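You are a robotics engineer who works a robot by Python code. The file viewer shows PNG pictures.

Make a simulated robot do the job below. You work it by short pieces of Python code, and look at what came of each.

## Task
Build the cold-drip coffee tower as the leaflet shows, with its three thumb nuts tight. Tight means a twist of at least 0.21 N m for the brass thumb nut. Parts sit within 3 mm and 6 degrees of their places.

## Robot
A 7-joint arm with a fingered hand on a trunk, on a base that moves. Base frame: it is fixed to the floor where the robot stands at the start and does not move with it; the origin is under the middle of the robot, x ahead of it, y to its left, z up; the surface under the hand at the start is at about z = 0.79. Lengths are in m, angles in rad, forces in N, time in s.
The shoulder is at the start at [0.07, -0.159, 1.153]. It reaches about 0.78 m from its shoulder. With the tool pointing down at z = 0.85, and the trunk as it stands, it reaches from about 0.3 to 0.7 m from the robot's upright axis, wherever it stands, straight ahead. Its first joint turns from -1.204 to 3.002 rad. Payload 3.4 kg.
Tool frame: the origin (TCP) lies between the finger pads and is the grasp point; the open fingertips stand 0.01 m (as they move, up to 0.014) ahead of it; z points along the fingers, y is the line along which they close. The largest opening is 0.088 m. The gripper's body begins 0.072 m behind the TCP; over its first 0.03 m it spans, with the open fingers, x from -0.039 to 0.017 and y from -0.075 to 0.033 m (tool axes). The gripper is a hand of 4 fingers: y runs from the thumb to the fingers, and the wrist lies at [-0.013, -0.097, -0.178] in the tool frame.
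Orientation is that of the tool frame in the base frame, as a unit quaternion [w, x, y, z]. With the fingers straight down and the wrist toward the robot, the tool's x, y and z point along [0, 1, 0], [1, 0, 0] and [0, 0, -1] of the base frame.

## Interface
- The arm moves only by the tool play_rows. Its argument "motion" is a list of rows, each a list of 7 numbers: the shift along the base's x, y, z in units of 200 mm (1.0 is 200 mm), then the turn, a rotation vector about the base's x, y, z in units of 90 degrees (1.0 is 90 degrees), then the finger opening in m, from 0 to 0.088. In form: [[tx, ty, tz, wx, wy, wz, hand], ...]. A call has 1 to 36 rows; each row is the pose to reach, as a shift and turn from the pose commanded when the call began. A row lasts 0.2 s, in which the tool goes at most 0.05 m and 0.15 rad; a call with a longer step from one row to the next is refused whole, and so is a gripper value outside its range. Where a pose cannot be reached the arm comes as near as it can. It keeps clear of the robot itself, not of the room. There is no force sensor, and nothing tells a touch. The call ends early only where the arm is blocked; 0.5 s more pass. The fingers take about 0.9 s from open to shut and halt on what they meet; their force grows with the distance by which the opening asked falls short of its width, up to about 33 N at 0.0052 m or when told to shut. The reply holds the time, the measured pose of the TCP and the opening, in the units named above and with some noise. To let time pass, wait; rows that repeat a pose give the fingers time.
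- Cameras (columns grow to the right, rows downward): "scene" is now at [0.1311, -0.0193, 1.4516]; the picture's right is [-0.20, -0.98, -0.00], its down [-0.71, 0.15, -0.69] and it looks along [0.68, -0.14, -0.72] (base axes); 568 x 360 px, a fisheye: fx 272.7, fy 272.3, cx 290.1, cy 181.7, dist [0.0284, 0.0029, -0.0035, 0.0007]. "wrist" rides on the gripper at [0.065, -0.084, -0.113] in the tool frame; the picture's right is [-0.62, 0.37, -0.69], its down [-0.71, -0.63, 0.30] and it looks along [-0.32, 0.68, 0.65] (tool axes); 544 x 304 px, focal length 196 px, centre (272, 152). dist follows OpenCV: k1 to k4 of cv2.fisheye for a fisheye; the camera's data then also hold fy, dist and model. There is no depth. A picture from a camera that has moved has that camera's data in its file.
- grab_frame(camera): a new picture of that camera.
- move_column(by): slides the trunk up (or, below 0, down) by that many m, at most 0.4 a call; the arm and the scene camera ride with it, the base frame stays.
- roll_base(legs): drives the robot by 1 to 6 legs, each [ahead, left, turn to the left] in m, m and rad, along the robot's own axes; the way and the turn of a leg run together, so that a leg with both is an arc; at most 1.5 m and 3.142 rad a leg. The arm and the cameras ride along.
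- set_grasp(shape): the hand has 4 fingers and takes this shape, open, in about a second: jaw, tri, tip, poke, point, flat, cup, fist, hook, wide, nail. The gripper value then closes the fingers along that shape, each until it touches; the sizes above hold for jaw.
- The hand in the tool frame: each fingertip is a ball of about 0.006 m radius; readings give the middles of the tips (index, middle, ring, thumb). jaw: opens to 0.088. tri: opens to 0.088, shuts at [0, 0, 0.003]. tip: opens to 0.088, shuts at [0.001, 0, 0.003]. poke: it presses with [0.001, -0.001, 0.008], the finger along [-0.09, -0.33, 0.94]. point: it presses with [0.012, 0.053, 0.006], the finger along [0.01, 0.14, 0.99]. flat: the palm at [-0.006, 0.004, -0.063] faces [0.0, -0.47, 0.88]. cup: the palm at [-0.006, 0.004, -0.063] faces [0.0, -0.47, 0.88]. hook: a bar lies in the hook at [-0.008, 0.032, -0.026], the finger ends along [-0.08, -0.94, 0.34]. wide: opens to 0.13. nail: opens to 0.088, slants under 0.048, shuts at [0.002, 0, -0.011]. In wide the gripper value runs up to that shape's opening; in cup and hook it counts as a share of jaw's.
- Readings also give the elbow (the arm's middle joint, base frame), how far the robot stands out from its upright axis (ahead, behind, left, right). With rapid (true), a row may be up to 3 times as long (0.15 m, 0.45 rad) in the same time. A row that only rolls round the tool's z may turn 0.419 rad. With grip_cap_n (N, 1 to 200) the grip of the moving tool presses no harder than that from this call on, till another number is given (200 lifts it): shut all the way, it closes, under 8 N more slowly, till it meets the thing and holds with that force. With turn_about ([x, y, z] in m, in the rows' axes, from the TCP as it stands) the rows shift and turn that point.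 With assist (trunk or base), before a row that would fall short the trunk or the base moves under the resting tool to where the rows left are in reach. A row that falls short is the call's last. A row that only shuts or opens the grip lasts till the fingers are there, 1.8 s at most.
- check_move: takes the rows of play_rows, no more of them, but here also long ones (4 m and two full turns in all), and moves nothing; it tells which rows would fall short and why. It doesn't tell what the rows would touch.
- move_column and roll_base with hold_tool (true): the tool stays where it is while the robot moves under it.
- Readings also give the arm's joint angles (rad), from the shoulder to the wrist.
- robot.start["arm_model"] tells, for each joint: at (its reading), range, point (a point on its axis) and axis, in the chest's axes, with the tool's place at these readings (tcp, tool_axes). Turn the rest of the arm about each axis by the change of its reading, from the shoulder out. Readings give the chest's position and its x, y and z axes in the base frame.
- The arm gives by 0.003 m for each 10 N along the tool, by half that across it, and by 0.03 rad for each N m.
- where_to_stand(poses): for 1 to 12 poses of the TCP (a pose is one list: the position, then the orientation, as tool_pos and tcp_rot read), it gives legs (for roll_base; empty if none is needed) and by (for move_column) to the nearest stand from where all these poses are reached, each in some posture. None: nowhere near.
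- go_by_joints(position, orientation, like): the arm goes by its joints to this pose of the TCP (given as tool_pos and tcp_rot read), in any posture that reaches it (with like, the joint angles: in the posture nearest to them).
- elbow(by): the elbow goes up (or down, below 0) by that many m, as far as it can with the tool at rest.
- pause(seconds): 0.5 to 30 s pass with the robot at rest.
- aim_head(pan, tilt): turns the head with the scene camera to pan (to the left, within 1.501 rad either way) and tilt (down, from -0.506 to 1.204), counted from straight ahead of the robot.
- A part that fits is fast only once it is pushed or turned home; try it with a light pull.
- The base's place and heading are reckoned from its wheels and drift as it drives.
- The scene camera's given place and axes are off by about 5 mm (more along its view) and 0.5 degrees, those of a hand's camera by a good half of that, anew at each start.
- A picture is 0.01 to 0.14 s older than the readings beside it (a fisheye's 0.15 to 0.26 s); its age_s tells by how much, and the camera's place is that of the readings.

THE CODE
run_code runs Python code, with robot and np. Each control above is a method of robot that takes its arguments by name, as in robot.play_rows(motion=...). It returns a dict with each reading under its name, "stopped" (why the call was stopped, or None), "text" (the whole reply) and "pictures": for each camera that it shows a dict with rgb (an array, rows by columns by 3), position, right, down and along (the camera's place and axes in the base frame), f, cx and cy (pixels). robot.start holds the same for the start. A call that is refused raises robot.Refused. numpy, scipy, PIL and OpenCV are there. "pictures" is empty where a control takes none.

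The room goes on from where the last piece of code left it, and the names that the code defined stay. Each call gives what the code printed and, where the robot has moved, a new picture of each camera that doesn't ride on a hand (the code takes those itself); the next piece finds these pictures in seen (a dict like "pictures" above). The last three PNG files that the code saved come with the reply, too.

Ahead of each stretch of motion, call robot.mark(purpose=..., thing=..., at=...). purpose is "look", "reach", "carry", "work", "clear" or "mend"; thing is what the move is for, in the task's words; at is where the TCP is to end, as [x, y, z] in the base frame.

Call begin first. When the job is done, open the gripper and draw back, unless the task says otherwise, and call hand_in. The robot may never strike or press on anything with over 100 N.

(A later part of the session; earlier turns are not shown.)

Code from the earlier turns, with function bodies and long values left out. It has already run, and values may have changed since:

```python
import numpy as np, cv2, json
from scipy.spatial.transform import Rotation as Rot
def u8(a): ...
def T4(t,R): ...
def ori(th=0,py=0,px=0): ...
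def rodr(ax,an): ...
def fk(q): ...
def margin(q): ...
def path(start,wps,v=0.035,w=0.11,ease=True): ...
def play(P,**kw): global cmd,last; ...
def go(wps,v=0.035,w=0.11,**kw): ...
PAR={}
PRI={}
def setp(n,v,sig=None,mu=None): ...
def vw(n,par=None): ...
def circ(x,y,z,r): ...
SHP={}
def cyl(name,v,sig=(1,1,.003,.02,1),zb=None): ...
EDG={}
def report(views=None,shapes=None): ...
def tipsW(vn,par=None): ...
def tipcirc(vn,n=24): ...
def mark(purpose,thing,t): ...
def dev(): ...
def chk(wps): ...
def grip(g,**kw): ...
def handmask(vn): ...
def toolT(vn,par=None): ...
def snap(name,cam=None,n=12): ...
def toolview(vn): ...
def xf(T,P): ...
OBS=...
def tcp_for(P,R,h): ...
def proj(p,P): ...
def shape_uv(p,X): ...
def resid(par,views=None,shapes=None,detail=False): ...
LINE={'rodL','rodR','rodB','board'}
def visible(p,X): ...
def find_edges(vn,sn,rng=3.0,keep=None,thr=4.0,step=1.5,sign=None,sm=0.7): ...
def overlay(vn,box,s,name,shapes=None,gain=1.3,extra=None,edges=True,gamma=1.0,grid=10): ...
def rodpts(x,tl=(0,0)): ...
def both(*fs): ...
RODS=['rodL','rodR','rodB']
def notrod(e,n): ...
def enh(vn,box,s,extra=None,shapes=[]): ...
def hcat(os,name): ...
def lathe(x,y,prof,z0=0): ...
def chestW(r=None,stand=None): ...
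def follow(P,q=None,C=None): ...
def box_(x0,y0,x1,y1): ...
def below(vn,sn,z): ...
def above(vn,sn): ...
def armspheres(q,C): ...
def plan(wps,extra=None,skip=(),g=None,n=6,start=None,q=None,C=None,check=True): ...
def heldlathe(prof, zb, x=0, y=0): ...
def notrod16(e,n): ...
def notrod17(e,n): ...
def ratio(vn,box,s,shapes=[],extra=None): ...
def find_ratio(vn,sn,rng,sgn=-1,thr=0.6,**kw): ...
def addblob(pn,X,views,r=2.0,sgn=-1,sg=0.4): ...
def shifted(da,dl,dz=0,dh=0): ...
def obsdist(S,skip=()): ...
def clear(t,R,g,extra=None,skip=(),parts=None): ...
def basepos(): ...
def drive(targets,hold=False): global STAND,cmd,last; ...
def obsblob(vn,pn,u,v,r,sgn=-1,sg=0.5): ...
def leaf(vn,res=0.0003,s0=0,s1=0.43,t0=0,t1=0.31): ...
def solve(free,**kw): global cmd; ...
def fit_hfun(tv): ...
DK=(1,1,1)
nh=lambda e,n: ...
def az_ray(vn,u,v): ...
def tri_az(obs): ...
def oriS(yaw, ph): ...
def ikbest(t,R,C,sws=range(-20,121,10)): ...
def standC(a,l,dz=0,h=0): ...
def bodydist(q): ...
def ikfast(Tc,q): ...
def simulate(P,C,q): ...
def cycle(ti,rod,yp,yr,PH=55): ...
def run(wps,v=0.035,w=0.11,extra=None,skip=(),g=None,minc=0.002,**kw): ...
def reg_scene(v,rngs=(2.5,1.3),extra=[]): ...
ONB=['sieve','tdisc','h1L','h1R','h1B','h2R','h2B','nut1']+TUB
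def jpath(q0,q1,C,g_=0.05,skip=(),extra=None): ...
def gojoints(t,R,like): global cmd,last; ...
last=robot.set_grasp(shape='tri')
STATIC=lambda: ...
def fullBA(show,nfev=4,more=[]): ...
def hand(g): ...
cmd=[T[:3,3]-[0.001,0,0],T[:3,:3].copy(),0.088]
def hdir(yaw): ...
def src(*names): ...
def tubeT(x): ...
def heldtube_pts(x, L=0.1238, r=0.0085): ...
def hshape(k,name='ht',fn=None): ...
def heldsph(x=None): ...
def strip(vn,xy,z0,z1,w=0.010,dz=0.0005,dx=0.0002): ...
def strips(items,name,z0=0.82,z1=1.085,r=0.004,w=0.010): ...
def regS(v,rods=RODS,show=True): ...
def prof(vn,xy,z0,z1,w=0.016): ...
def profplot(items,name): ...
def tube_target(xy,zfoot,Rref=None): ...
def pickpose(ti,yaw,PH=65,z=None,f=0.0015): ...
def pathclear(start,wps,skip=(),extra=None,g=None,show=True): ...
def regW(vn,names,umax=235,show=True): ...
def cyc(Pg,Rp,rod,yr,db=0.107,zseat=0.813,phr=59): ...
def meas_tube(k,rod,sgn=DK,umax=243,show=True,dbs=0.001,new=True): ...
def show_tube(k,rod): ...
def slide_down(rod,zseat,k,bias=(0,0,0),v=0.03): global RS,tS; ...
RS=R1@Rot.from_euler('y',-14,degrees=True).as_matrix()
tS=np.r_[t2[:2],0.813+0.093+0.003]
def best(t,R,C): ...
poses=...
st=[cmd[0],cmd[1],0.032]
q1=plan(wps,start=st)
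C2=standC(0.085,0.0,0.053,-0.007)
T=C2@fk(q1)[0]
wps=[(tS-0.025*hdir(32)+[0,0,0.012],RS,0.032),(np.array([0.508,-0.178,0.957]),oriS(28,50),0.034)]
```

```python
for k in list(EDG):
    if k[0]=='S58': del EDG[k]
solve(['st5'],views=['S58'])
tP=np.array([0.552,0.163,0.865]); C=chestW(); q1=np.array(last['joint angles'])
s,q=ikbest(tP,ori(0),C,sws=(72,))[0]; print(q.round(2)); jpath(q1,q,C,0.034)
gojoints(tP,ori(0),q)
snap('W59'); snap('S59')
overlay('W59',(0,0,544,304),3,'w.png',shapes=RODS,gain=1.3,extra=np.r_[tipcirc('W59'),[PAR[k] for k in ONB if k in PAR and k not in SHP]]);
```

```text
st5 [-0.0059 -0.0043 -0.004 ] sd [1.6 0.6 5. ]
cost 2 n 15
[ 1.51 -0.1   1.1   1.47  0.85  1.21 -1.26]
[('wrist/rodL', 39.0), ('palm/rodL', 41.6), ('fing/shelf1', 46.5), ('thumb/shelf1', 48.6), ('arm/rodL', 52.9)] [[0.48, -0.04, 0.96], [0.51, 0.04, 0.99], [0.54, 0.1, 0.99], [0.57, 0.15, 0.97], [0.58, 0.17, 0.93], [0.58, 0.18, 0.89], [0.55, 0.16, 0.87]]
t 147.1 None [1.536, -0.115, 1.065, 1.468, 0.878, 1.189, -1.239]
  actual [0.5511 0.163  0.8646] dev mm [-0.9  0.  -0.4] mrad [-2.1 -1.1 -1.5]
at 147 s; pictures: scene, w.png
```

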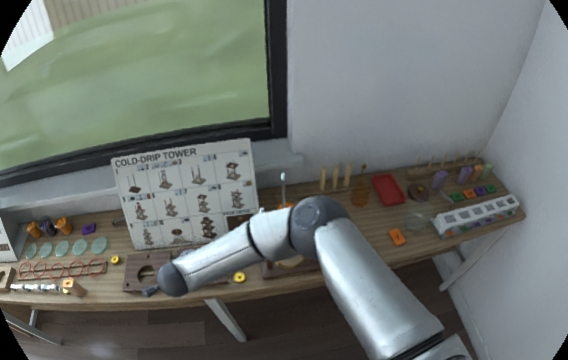

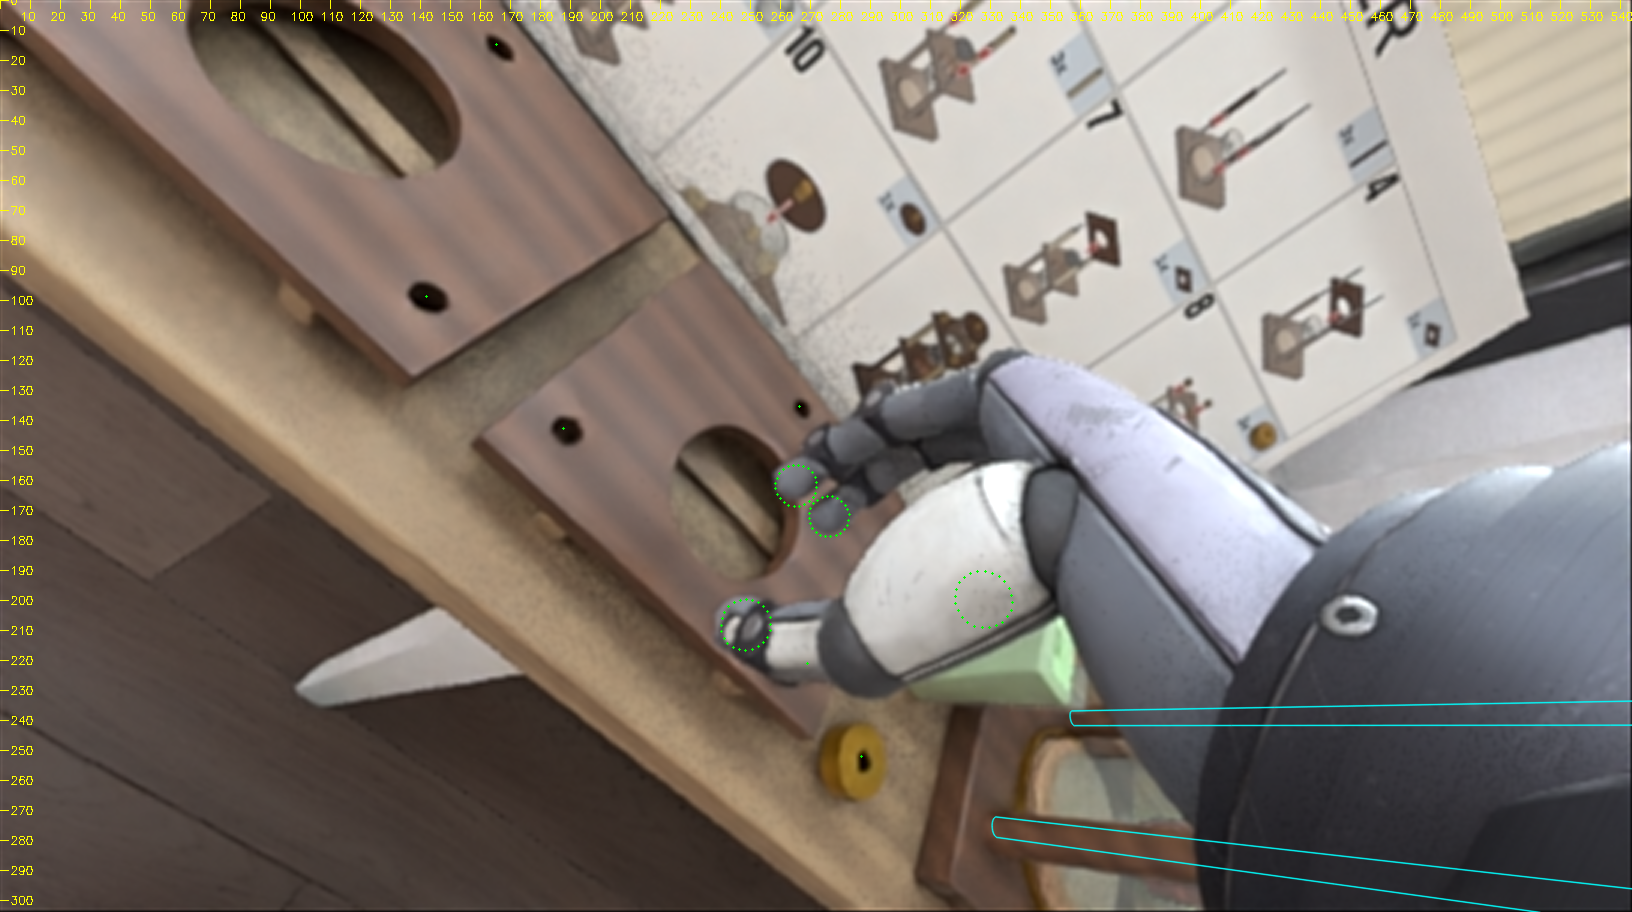

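```python
setp('shd',[-0.05,0.075,0.075,0.0295,0.011,0.0047],[.002,.002,.002,.002,.003,.001])
HOL={'L':(-0.030,0.060),'R':(-0.030,-0.060),'B':(0.060,0.0)}
def poseM(x): return T4(x[:3],Rot.from_rotvec(x[3:6]).as_matrix())
def rect(x0,x1,y0,y1,z,n=12):
    u=np.linspace(0,1,n,endpoint=False); return np.c_[np.r_[x0+(x1-x0)*u,np.full(n,x1),x1-(x1-x0)*u,np.full(n,x0)],np.r_[np.full(n,y0),y0+(y1-y0)*u,np.full(n,y1),y1-(y1-y0)*u],np.full(4*n,z)]
def shelf_shapes(nm,Tf):
    SHP[nm+'.top']=([nm],lambda par:xf(Tf(par),rect(par['shd'][0],par['shd'][1],-par['shd'][2],par['shd'][2],0)))
    SHP[nm+'.box']=([nm],lambda par:xf(Tf(par),np.r_[rect(par['shd'][0],par['shd'][1],-par['shd'][2],par['shd'][2],0),rect(par['shd'][0],par['shd'][1],-par['shd'][2],par['shd'][2],-par['shd'][4])]))
    SHP[nm+'.big']=([nm],lambda par:xf(Tf(par),circ(0,0,0,par['shd'][3])))
    for k,h in HOL.items(): SHP[nm+'.'+k]=([nm],lambda par,h=h:xf(Tf(par),circ(h[0],h[1],0,par['shd'][5])))
    LINE.update([nm+'.top',nm+'.box'])
    return [nm+'.'+k for k in('top','box','big','L','R','B')]
setp('sh1',[0.5935,0.1628,0.8095,0,0,-0.005],[.005,.005,.002,.0005,.0005,.05]); setp('sh2',[0.595,0.3338,0.8095,0,0,-0.01],[.005,.005,.002,.0005,.0005,.05])
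S1=shelf_shapes('sh1',lambda par:poseM(par['sh1'])); S2=shelf_shapes('sh2',lambda par:poseM(par['sh2']))
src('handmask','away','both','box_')
overlay('W59',(0,0,330,280),5,'w.png',shapes=S1+S2,gain=1.3);
```

```text
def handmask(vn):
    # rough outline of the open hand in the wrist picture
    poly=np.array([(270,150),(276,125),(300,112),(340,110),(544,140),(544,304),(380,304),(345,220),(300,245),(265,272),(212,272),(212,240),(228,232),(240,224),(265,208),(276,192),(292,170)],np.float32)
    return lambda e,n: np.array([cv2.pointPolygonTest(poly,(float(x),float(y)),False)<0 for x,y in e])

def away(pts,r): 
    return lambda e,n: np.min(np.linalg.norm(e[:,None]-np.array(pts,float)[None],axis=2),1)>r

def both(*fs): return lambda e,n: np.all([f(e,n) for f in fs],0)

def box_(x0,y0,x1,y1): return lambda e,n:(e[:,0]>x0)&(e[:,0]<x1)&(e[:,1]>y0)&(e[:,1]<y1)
at 147 s; pictures: w.png
```

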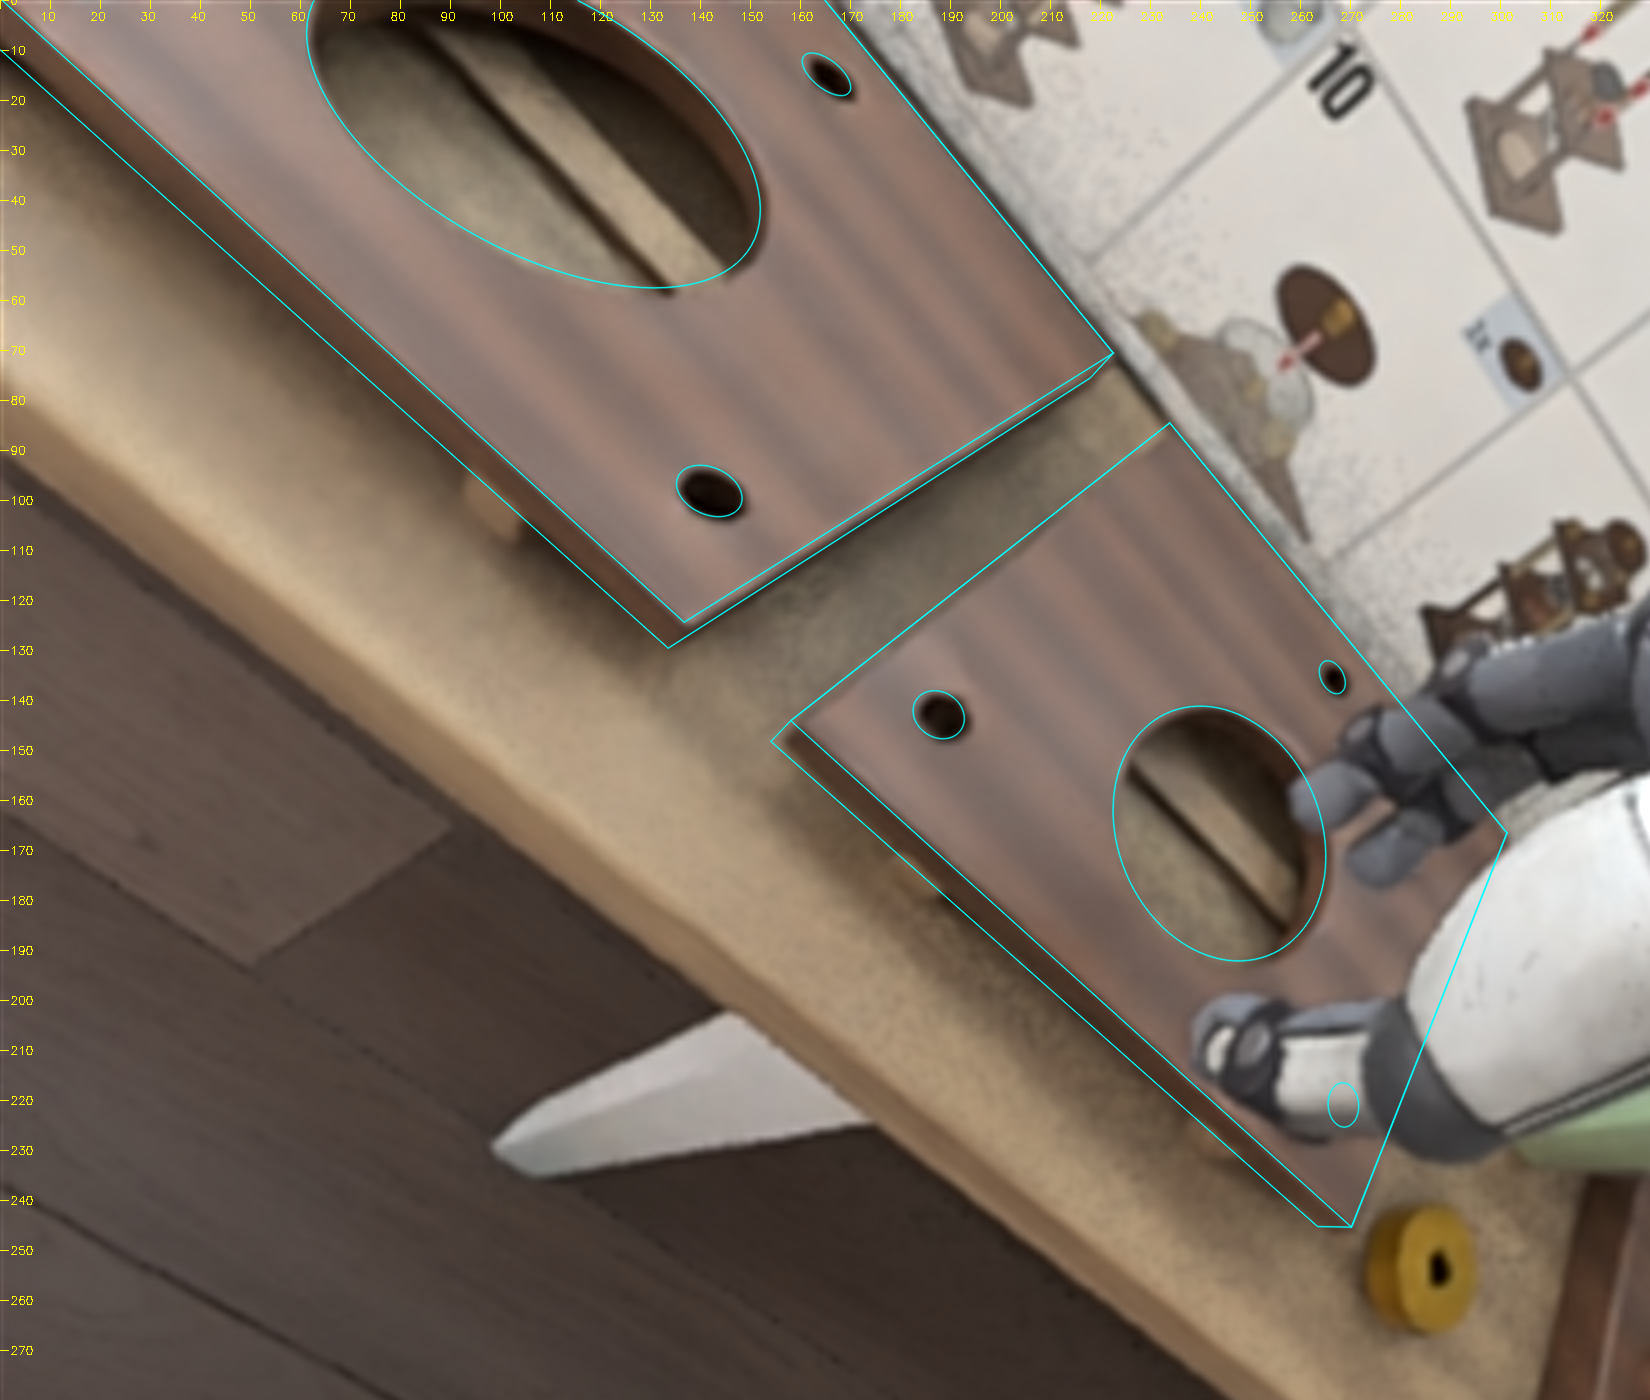

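```python
def polymask(poly):
    poly=np.array(poly,np.float32); return lambda e,n: np.array([cv2.pointPolygonTest(poly,(float(x),float(y)),False)<0 for x,y in e],bool)
hm2=polymask([(255,152),(262,138),(285,122),(335,112),(544,140),(544,304),(380,304),(345,222),(300,240),(255,234),(234,218),(234,195),(278,195),(266,182),(254,168)])
def shelf_edges(vn,nm,rng,mask,parts=('top','big','L','R','B'),thr=5):
    for k in parts:
        sn=nm+'.'+k
        if k in HOL: find_edges(vn,sn,min(rng,2.0),keep=mask,sign=DK,thr=10,step=1.0,sm=0.3)
        else: find_edges(vn,sn,rng,keep=mask,thr=thr,step=2.0)
VW=['W21','W22','W59']
for rng in (2.5,1.5,1.0):
    for nm in('sh1','sh2'):
        shelf_edges('W59',nm,rng,hm2)
        for v in('W21','W22'): shelf_edges(v,nm,rng,handmask(v))
    for k in list(EDG):
        if k[1].startswith('sh') and not len(EDG[k][0]): del EDG[k]
    solve(['sh1','sh2','shd','st5','n_W59'],views=VW+['S58'],shapes=S1+S2+['h1L','h1R','h1B','h2R','h2B'],show=rng<1.2)
report(views=VW,shapes=S1+S2)
overlay('W59',(0,0,330,280),5,'w.png',shapes=S1+S2,gain=1.3);
```

```text
sh1 [ 5.935e-01  1.626e-01  8.094e-01 -1.000e-04  2.000e-04 -6.300e-03] sd [0.1 0.2 0.2 0.5 0.5 1.6]
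sh2 [ 5.946e-01  3.341e-01  8.095e-01 -0.000e+00 -1.000e-04 -1.210e-02] sd [0.1 0.1 0.2 0.5 0.5 0.8]
shd [-0.0499  0.0782  0.0751  0.0299  0.011   0.0044] sd [0.1 0.2 0.1 0.1 3.  0. ]
st5 [-0.0054 -0.0033 -0.0017] sd [0.6 0.4 1.5]
cost 192 n 1384
('W59', 'sh1.top') 136 mean -0.16 mad 0.26; ('W59', 'sh1.big') 51 mean 0.06 mad 0.15; ('W59', 'sh1.L') 29 mean 0.13 mad 0.17; ('W59', 'sh1.B') 6 mean -0.09 mad 0.09; ('W21', 'sh1.top') 48 mean -0.01 mad 0.14; ('W21', 'sh1.big') 16 mean -0.03 mad 0.23; ('W21', 'sh1.L') 16 mean -0.19 mad 0.19; ('W22', 'sh1.top') 51 mean 0.02 mad 0.13; ('W22', 'sh1.big') 49 mean 0.09 mad 0.16; ('W22', 'sh1.L') 21 mean -0.28 mad 0.28; ('W59', 'sh2.top') 185 mean 0.02 mad 0.06; ('W59', 'sh2.big') 81 mean 0.05 mad 0.13; ('W59', 'sh2.R') 35 mean 0.19 mad 0.19; ('W59', 'sh2.B') 26 mean -0.06 mad 0.07; ('W21', 'sh2.top') 173 mean -0.01 mad 0.14; ('W21', 'sh2.big') 60 mean -0.09 mad 0.15; ('W21', 'sh2.L') 25 mean 0.01 mad 0.03; ('W21', 'sh2.R') 18 mean -0.14 mad 0.14; ('W21', 'sh2.B') 16 mean -0.15 mad 0.15; ('W22', 'sh2.top') 165 mean 0.15 mad 0.25; ('W22', 'sh2.big') 78 mean -0.02 mad 0.16; ('W22', 'sh2.L') 32 mean 0.22 mad 0.23; ('W22', 'sh2.B') 16 mean -0.20 mad 0.20;
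at 147 s; pictures: w.png
```

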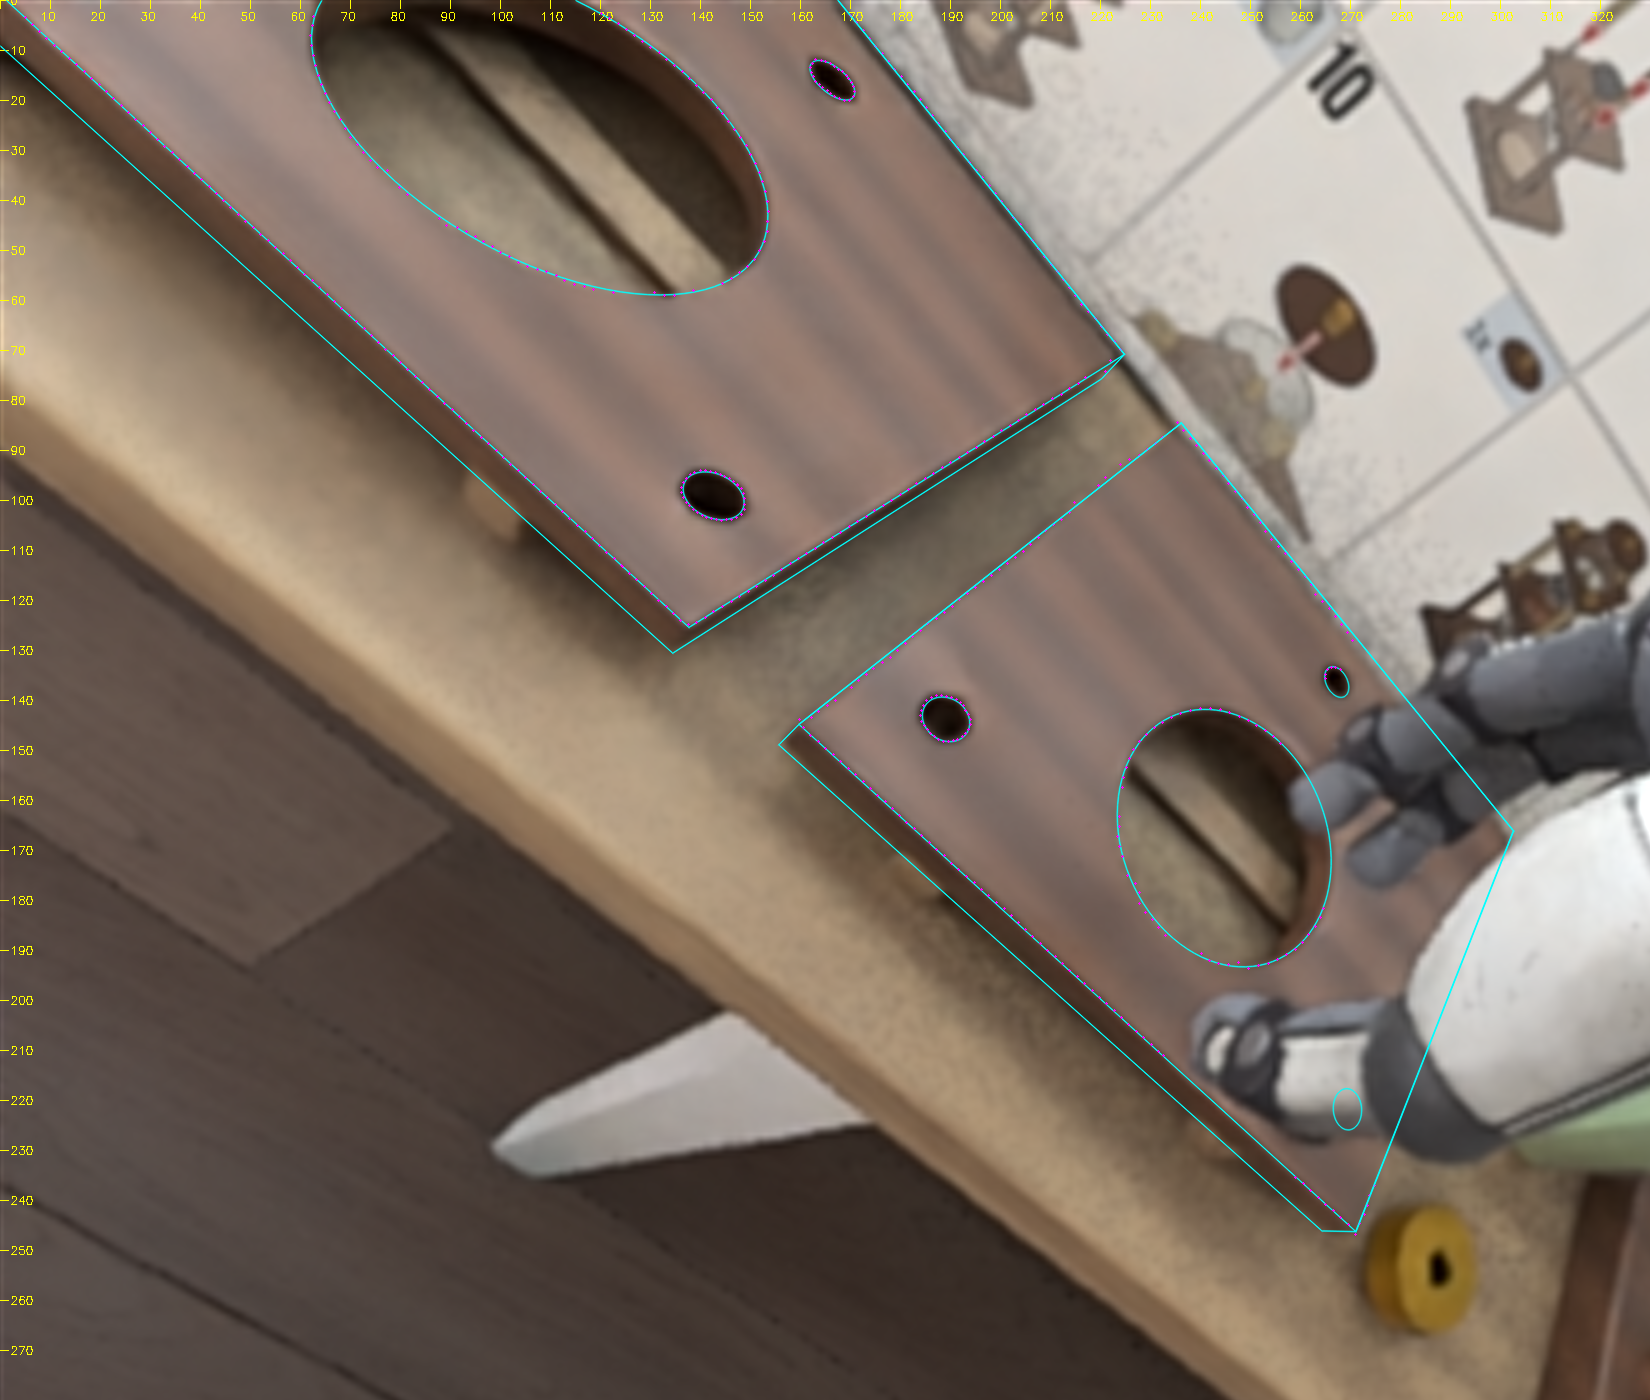

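```python
PAR['shd'][1]=0.075; PAR['shd'][4]=0.010; PRI['shd'][0][:]=PAR['shd']
def shelf_grasp(nm,px=-6):
    M=poseM(PAR[nm]); R=ori(np.degrees(PAR[nm][5]),0,px); return tcp_for(xf(M,[-0.0394,0,-0.0054]),R,[0,0,0.0026]),R
Pg,Rg=shelf_grasp('sh1'); print(Pg,toolT('W59')[:3,3]-cmd[0])
Rr=ori(0,0,-6)
q=plan([(Pg+[0,0,0.02],Rg,0.034),(Pg,Rg,0.034)],skip=('shelf1',))
w2=[(Pg+[-0.005,0,0.05],Rg,0.),(np.array([0.535,0.13,1.02]),Rg,0.),(np.array([0.54,0.05,1.10]),Rr,0.),(np.array([0.56,-0.092,1.09]),Rr,0.),(np.array([0.56,-0.092,0.945]),Rr,0.)]
plan(w2,start=[Pg,Rg,0.],q=q,skip=('shelf1',),g=0.02); print(chk([(Pg,Rg,0.034)]+w2))
```

```text
[0.55382007 0.16283135 0.80663017] [-0.00099122  0.00036531 -0.00053311]
[('thumb/table', 5.2), ('fing/table', 10.1), ('fing/nut1', 70.0), ('palm/table', 70.2), ('arm/rodL', 78.1), ('fing/shelf2', 82.9)] | margin [1.44 0.22 1.52 1.04 2.02 0.81 1.79] | q [ 1.4  -0.18  0.94  1.36  0.68  1.16 -1.09] sw 68 | every row is in reach
[('thumb/table', 11.4), ('fing/table', 14.8), ('palm/rodR', 17.2), ('fing/rodL', 19.6), ('fing/rodR', 25.4), ('thumb/rodL', 31.4)] | margin [0.92 0.23 1.21 0.25 1.7  0.58 1.27] | q [ 1.72  0.88  1.06  2.2   0.59  1.14 -1.48] sw 75 | 
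every row is in reach
at 147 s; pictures: scene
```

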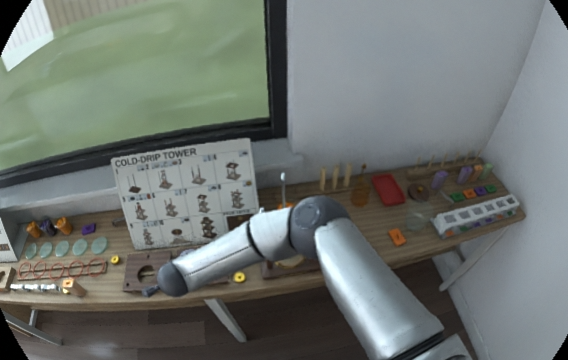

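```python
mark('reach','shelf',Pg)
go([(Pg+[0.0003,0,0.02],Rg,0.034),(Pg+[0.0005,-0.0002,0],Rg,0.034)],v=0.02); dev()
snap('W60')
def regShelf(vn,names=('sh1','sh2'),free=None,mask=None):
    for rng in (2.5,1.2):
        for nm in names: shelf_edges(vn,nm,rng,mask or hm2,parts=('big','L','R','B'))
        for k in list(EDG):
            if k[1].startswith('sh') and not len(EDG[k][0]): del EDG[k]
        solve(free or ['n_'+vn],views=[vn],show=False)
    report(views=[vn])
regShelf('W60'); print(PAR['n_W60']*1000)
print((xf(np.linalg.inv(poseM(PAR['sh1'])),tipsW('W60'))*1000).round(1))
overlay('W60',(80,40,400,304),5,'w.png',shapes=S1+S2,gain=1.3,extra=tipcirc('W60'));
```

```text
t 148.3 pos [0.5536 0.1629 0.8069] err mm [-0.8  0.3  0.3] mrad [-2.  5. -4.] open 0.0332 stopped None
  actual [0.5539 0.1626 0.8062] dev mm [-0.5 -0.  -0.5] mrad [-0.8  6.  -3.7]
('W60', 'sh1.big') 19 mean 0.01 mad 0.22; ('W60', 'sh1.L') 34 mean 0.11 mad 0.11; ('W60', 'sh1.B') 6 mean -0.12 mad 0.12; ('W60', 'sh2.big') 20 mean 0.10 mad 0.19; ('W60', 'sh2.R') 43 mean 0.19 mad 0.19; 
[-0.84804113 -0.10619276 -0.39152846  0.61477213 -1.63362188 -0.46829079]
[[-18.4   7.3  -5.1]
 [-17.6  -7.1  -4.6]
 [-51.1 -21.1  42.4]
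 [-62.3   0.7  -8.2]]
at 148 s; pictures: scene, w.png
```

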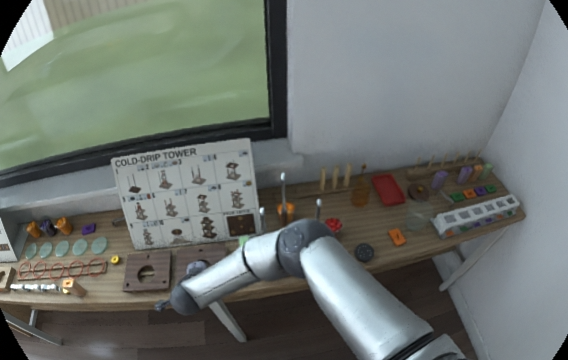

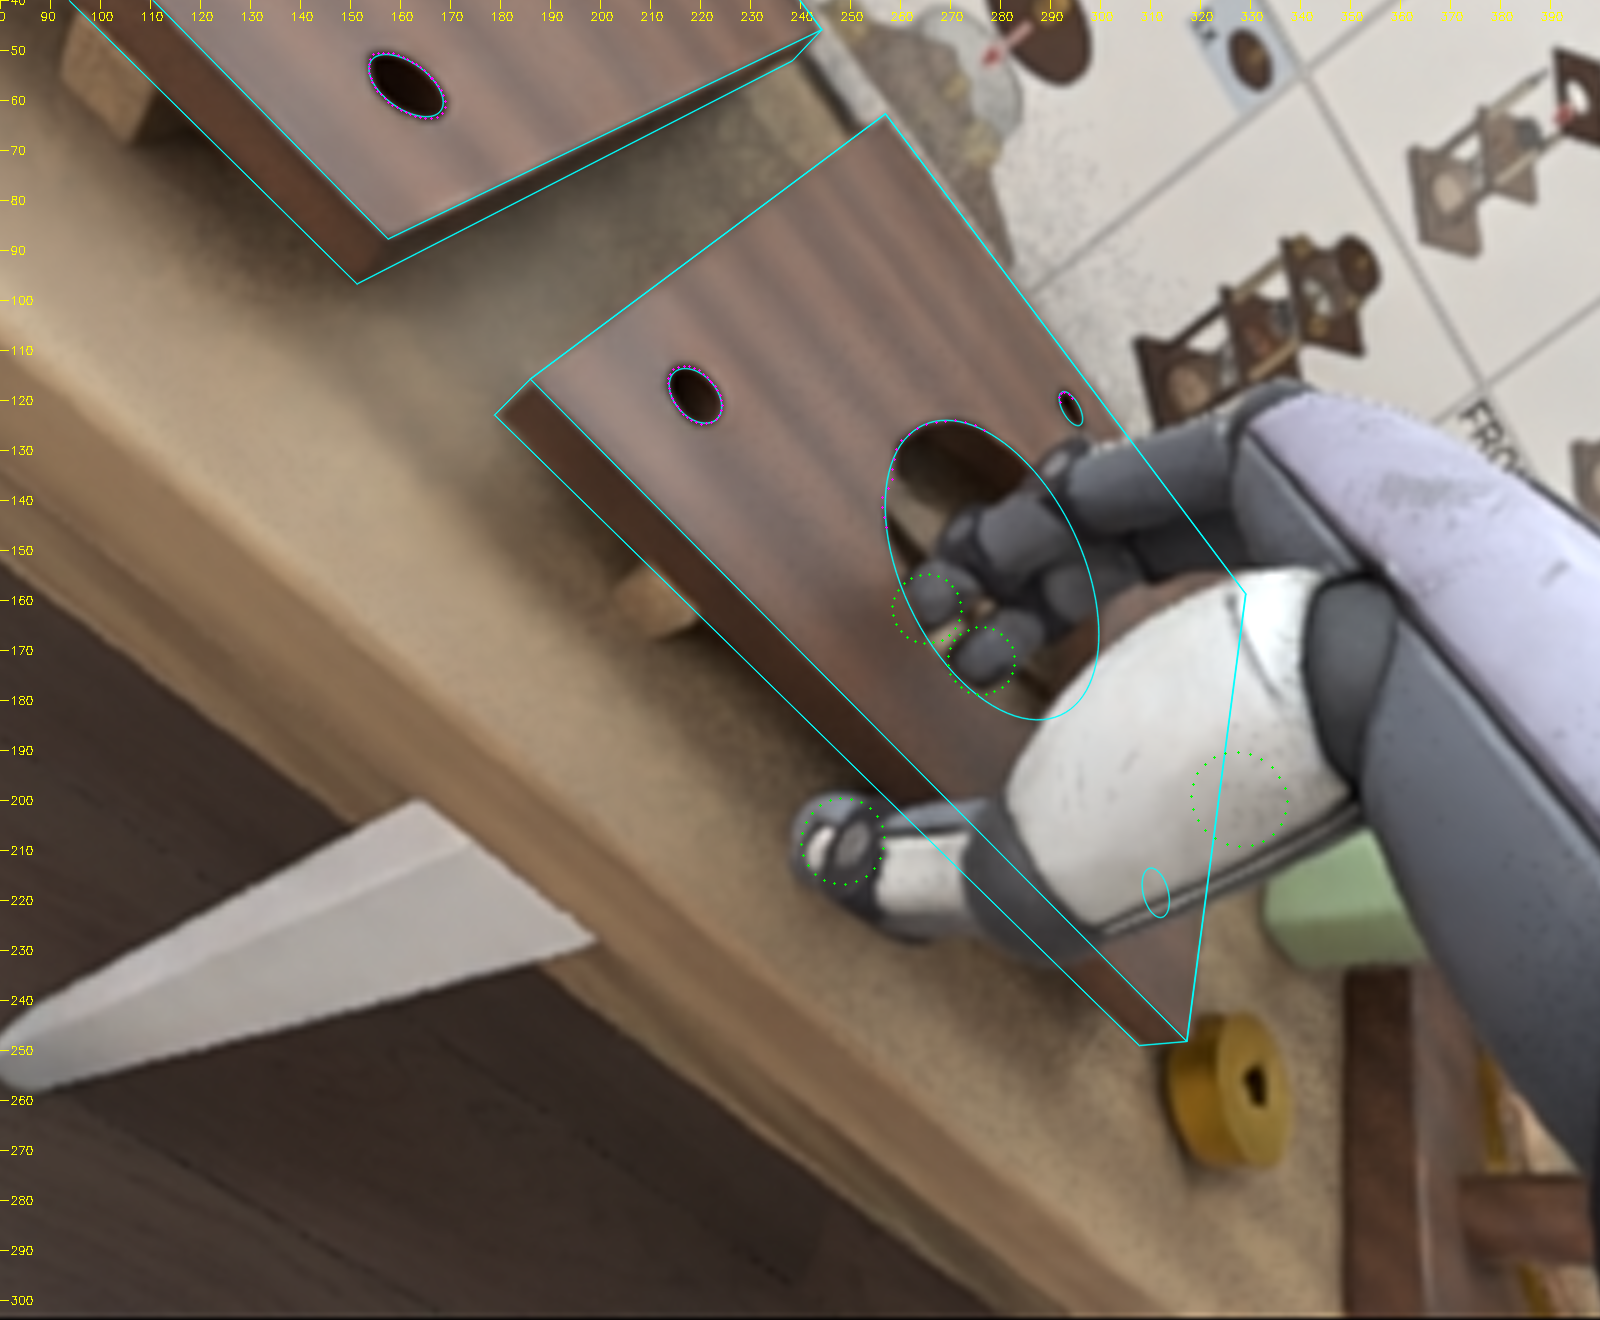

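```python
t=cmd[0]+[0.0004,0,0.0015]
play([(t,Rg,0.027)],grip_cap_n=22); grip(0.0,grip_cap_n=22); dev(); print(last['fingertips'])
mark('carry','shelf',[0.56,-0.092,0.945])
go([(t+[0,0,0.025],Rg,0.0)],v=0.01); dev(); print(last['fingertips'])
snap('W61'); toolview('W61')
def toM(T): return np.r_[T[:3,3],Rot.from_matrix(T[:3,:3]).as_rotvec()]
# held shelf: pose in the tool frame = HS0 @ small correction
HS0=np.linalg.inv(T4(toolT('W60')[:3,3]+[0.0004,0,0.0015],toolT('W60')[:3,:3]))@poseM(PAR['sh1'])
setp('hs',[0]*6,[.003,.003,.003,.08,.08,.05])
HSs=shelf_shapes('hs',lambda par:HS0@poseM(par['hs']))
overlay('T61',(80,40,400,304),5,'w.png',shapes=HSs,gain=1.3);
```

```text
t 149.1 pos [0.5546 0.1635 0.8096] err mm [-0.1  0.8  1.5] mrad [-2.  5. -4.] open 0.0246 stopped None
t 150.3 pos [0.5544 0.1637 0.8096] err mm [-0.3  1.1  1.5] mrad [-2.  5. -4.] open 0.0174 stopped None
  actual [0.5541 0.1636 0.808 ] dev mm [-0.6  1.  -0.1] mrad [-1.2  5.9 -3.2]
[[0.007, 0.0149, 0.004], [-0.008, 0.015, 0.0033], [-0.0214, -0.0061, -0.0508], [-0.0001, -0.0115, 0.0021]]
t 151.6 pos [0.555  0.1632 0.8337] err mm [0.2 0.5 0.6] mrad [ 0.  1. -1.] open 0.0164 stopped None
  actual [0.5546 0.1632 0.8329] dev mm [-0.1  0.5 -0.2] mrad [-1.2  2.1 -1.4]
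[[0.007, 0.0144, 0.0026], [-0.007, 0.0147, 0.0034], [-0.0212, -0.0037, -0.0543], [-0.0001, -0.0115, 0.0021]]
at 152 s; pictures: scene, w.png
```

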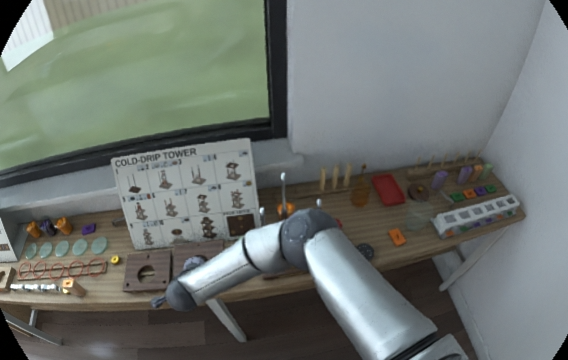

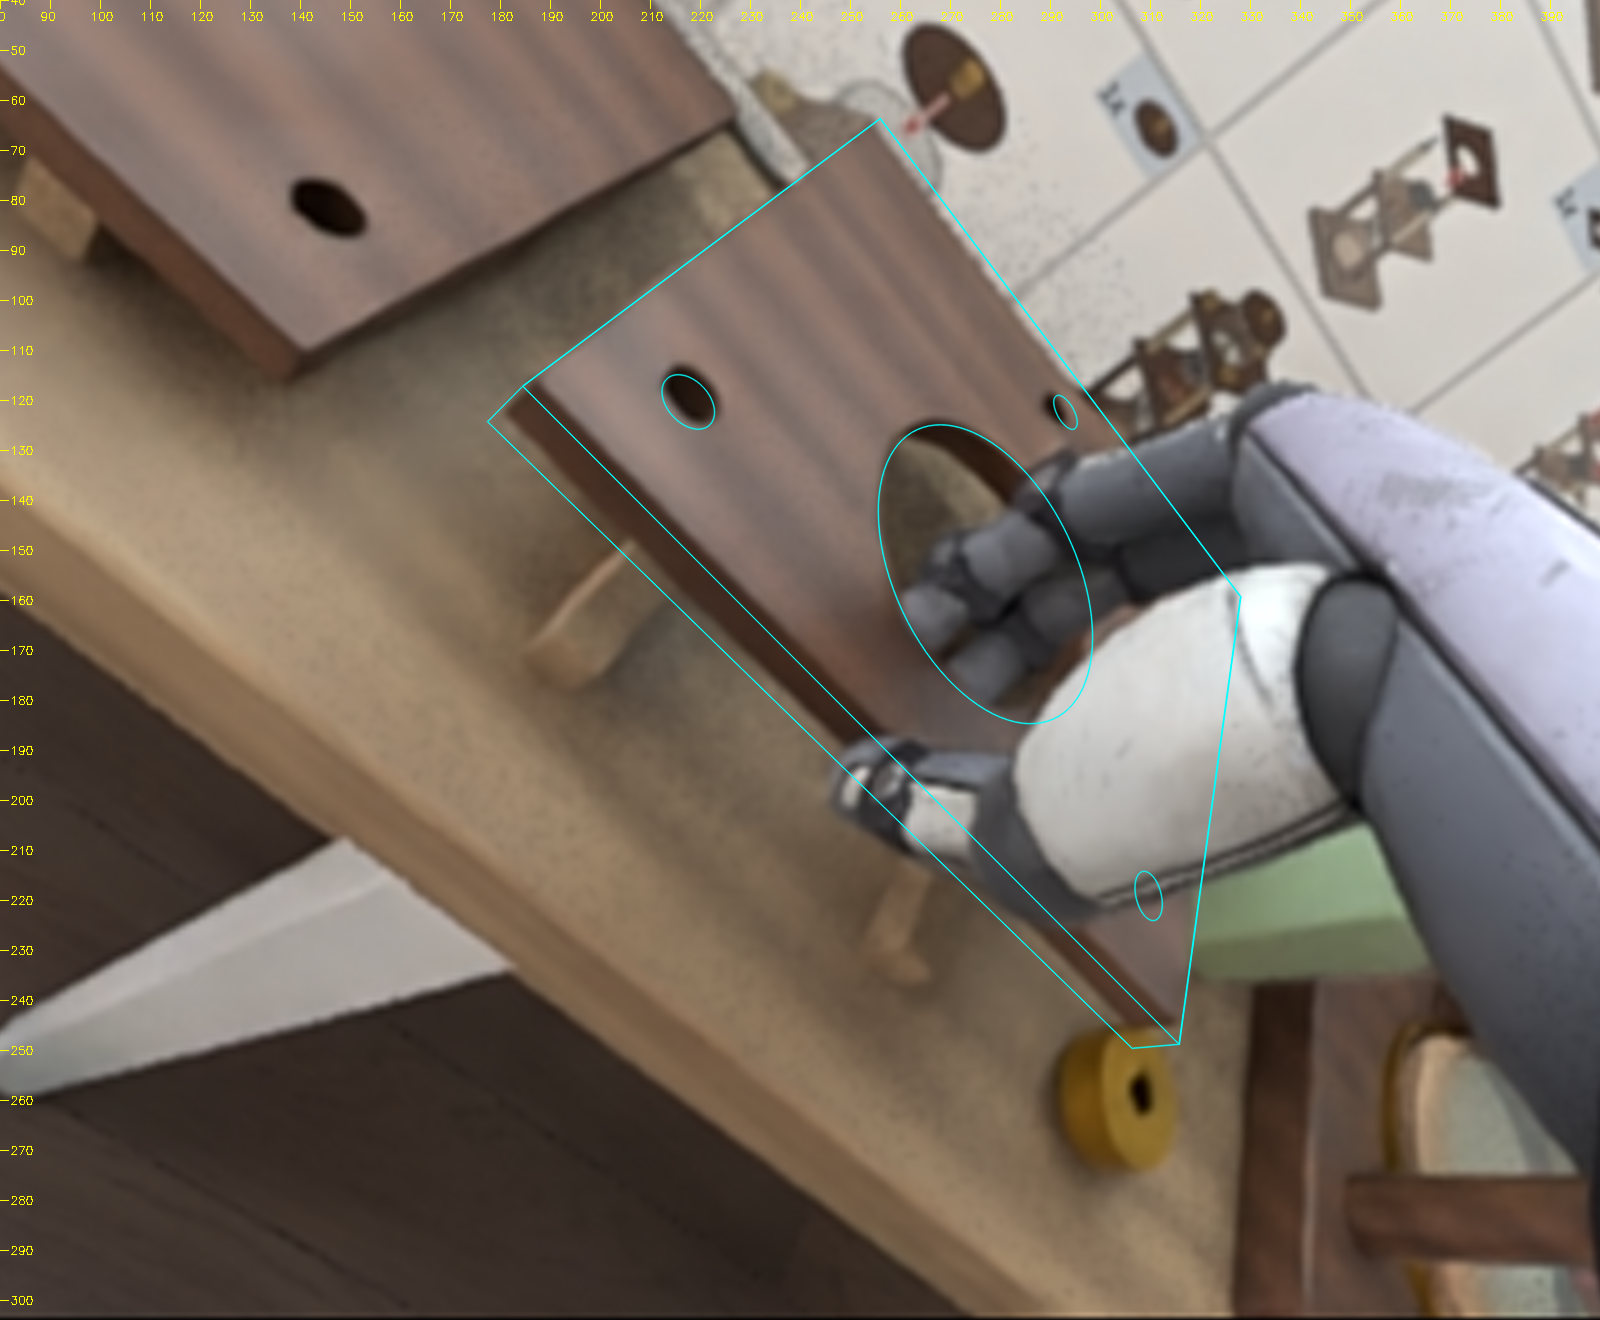

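```python
hm3=polymask([(256,156),(264,141),(287,126),(335,112),(544,140),(544,304),(380,304),(345,212),(300,227),(272,218),(243,205),(243,186),(278,186),(264,178),(256,168)])
def fit_hs(k,rngs=(4,2.5,1.3),show=True,file='w.png'):
    tv='T%d'%k
    for q in list(EDG):
        if q[1].startswith('hs'): del EDG[q]
    for rng in rngs:
        shelf_edges(tv,'hs',rng,hm3,parts=('top','big','L','B'))
        for q in list(EDG):
            if q[1].startswith('hs') and not len(EDG[q][0]): del EDG[q]
        solve(['hs'],views=[tv],show=show and rng==rngs[-1])
    if show: report(views=[tv])
    M=toolT('W%d'%k)@HS0@poseM(PAR['hs']); print('shelf at',M[:3,3].round(4),'rot deg',np.degrees(toM(M)[3:]).round(2))
    if file: overlay(tv,(150,50,350,270),6,file,shapes=[s for s in HSs],gain=1.3)
    return M
PAR['hs'][:]=[0.0015,0,-0.001,0,0.04,0]
M=fit_hs(61)
```

```text
hs [ 0.0026  0.0005 -0.0014  0.0017  0.0272  0.0083] sd [0.3 0.1 0.3 2.9 2.1 2.4]
cost 26 n 231
('T61', 'hs.top') 151 mean -0.03 mad 0.14; ('T61', 'hs.big') 25 mean -0.04 mad 0.07; ('T61', 'hs.L') 33 mean 0.20 mad 0.20; ('T61', 'hs.B') 16 mean -0.06 mad 0.12; 
shelf at [0.5969 0.1627 0.834 ] rot deg [0.02 1.29 0.17]
at 152 s; pictures: w.png
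```

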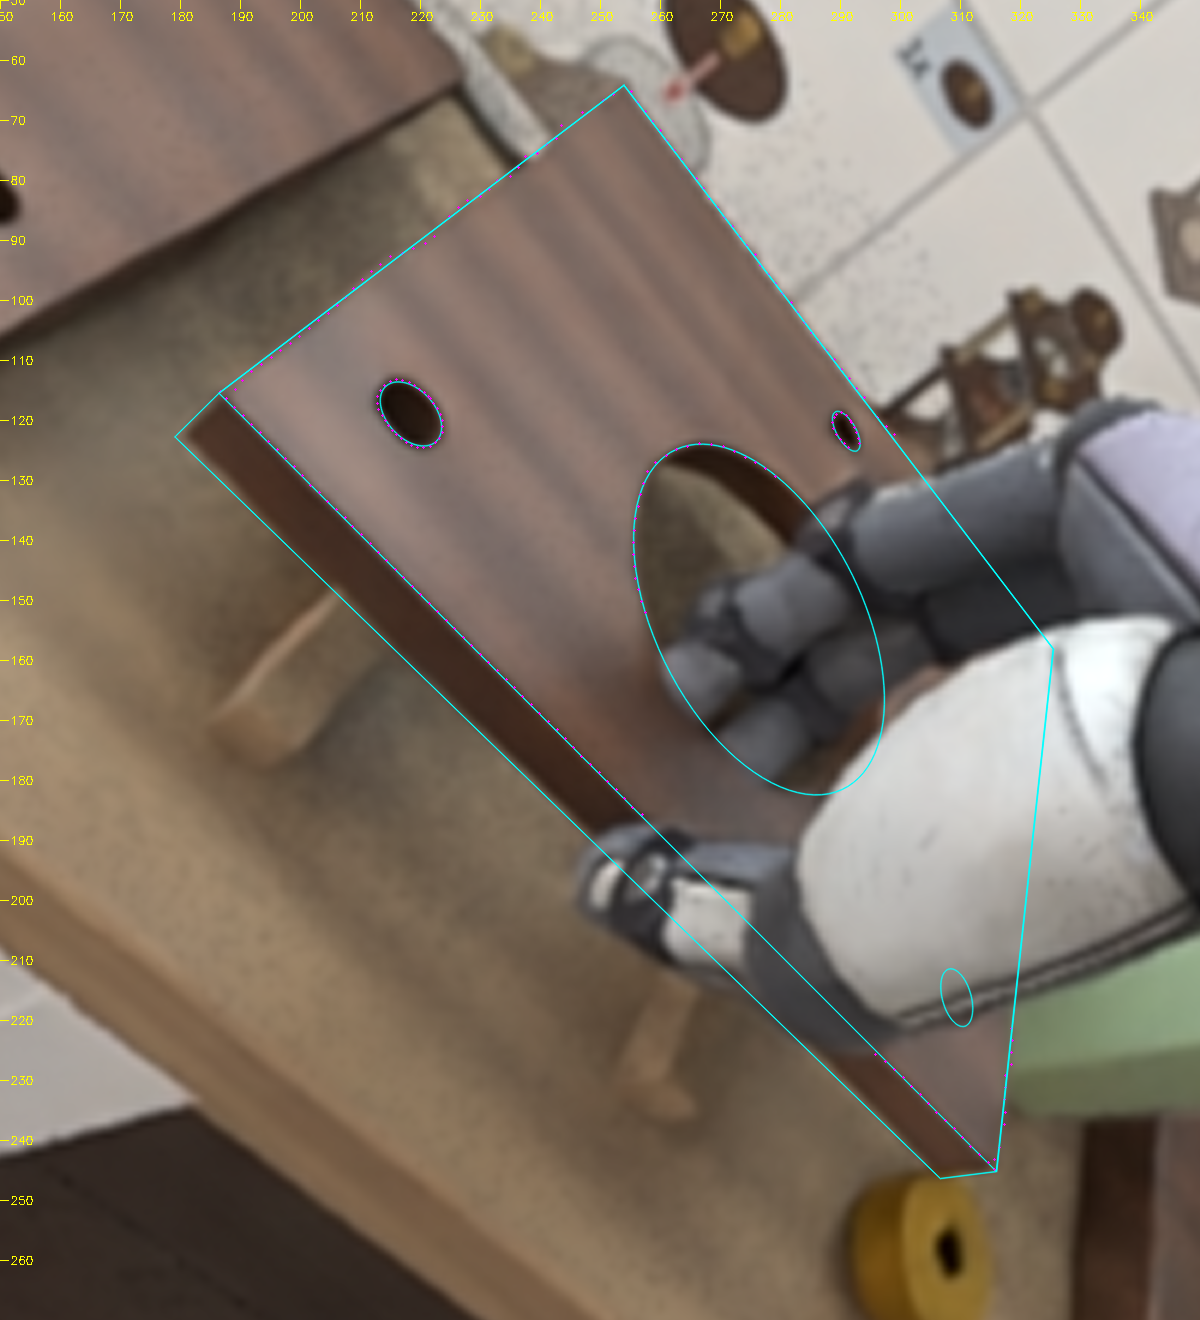

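```python
PAR['shd'][4]=0.009; del OBS['shelf1']
for k in('h1L','h1R','h1B'): ONB.remove(k)
CT=np.array([0.5993,-0.0922])
def shelf_target(xy,ztop,yaw=0.0):
    T=T4(np.r_[xy,ztop],rodr([0,0,1],yaw))@np.linalg.inv(HS0@poseM(PAR['hs'])); return T[:3,3],T[:3,:3]
def shelfsph():
    g=np.array([[x,y,-0.0045] for x in np.linspace(-0.0455,0.0705,9) for y in np.linspace(-0.0705,0.0705,11)]); return np.c_[xf(HS0@poseM(PAR['hs']),g),np.full(len(g),0.0045)]
for n in RODS: OBS[n]=(*PAR[n][:2],0.004,1.0715)
t,R=shelf_target(CT,1.0712+0.009+0.008); print(t)
wps=[(np.array([0.548,0.158,0.93]),Rg,0.),(np.array([0.548,0.125,1.06]),R,0.),(np.array([0.553,0.04,1.108]),R,0.),(t+[0,0.03,0.012],R,0.),(t,R,0.)]
plan(wps,extra=shelfsph(),g=0.02,n=8); out=pathclear(cmd,wps,extra=shelfsph(),g=0.02)
```

```text
[ 0.5569952  -0.09163437  1.08618028]
[('held/rodL', 7.7), ('held/rodR', 7.7), ('held/rodB', 7.7), ('fing/rodL', 22.7), ('thumb/rodL', 29.6), ('held/shelf2', 31.1), ('held/green', 34.6), ('held/nut1', 35.8)] | margin [0.9  0.25 1.22 0.24 1.7  0.59 1.32] | q [ 2.06  0.95  1.21  2.28  1.04  1.26 -1.69] sw 76 | every row is in reach
[('held/shelf2', 31), ('held/green', 35), ('held/green', 35), ('held/green', 39), ('held/green', 50), ('held/green', 63), ('held/green', 78), ('held/green', 94), ('held/rodL', 103), ('held/rodL', 100), ('held/rodL', 95), ('held/rodL', 89), ('held/rodL', 83), ('held/rodL', 73), ('held/rodL', 61), ('held/rodL', 48), ('held/rodL', 38), ('held/rodL', 31), ('held/rodL', 30), ('held/rodL', 29), ('held/rodL', 28), ('held/rodL', 27), ('held/rodL', 25), ('held/rodL', 22), ('held/rodB', 19), ('held/rodR', 13)]
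at 152 s; pictures: scene
```

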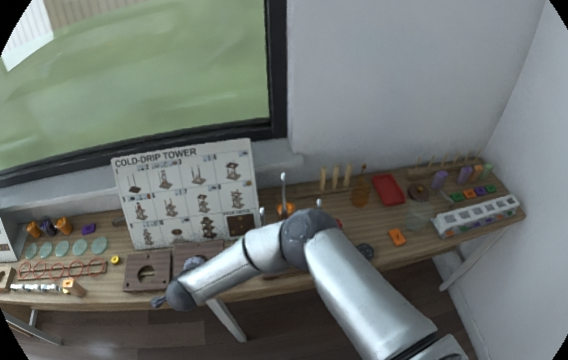

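```python
wps[-1]=(t+[0,0,0.002],R,0.)
P=path(cmd,wps,0.032,0.1); play(P+[P[-1]]); dev(); print(last['fingertips'])
snap('W62'); snap('S62'); toolview('W62'); M=fit_hs(62,file=None)
def hsw(k):
    nm='hw%d'%k; out=shelf_shapes(nm,lambda par,k=k:toolT('W%d'%k,par)@HS0@poseM(par['hs']))
    return out
for n in 'LRB': cyl('sp'+n,[*PAR['rod'+n][:2],0.808,0.9318,0.0085],sig=(.001,.001,.005,.005,.0003))
SPS=['spL','spR','spB']
overlay('W62',(0,0,544,304),3,'w.png',shapes=hsw(62)+RODS+SPS,gain=1.3)
s=proj(vw('S62'),np.r_[CT,1.05]).astype(int)
overlay('S62',(s[0]-70,s[1]-50,s[0]+70,s[1]+60),10,'s.png',shapes=hsw(62)+RODS,gain=1.4);
```

```text
t 156.0 pos [ 0.557  -0.0917  1.0885] err mm [-0.  -0.   0.3] mrad [-1.  1.  2.] open 0.0166 stopped None
  actual [ 0.5572 -0.0918  1.0881] dev mm [ 0.2 -0.2 -0.1] mrad [0.5 1.2 2.5]
[[0.007, 0.0144, 0.0026], [-0.007, 0.0147, 0.0034], [-0.0212, -0.0037, -0.0543], [-0.0001, -0.0115, 0.0021]]
hs [ 0.0023  0.0003 -0.001   0.0031  0.034   0.007 ] sd [0.3 0.1 0.3 2.9 2.1 2.2]
cost 36 n 227
('T62', 'hs.top') 150 mean -0.05 mad 0.15; ('T62', 'hs.big') 23 mean -0.05 mad 0.20; ('T62', 'hs.L') 33 mean 0.10 mad 0.13; ('T62', 'hs.B') 15 mean -0.03 mad 0.08; 
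shelf at [ 0.5991 -0.0925  1.0904] rot deg [0.11 0.46 0.07]
at 156 s; pictures: scene, w.png, s.png
```

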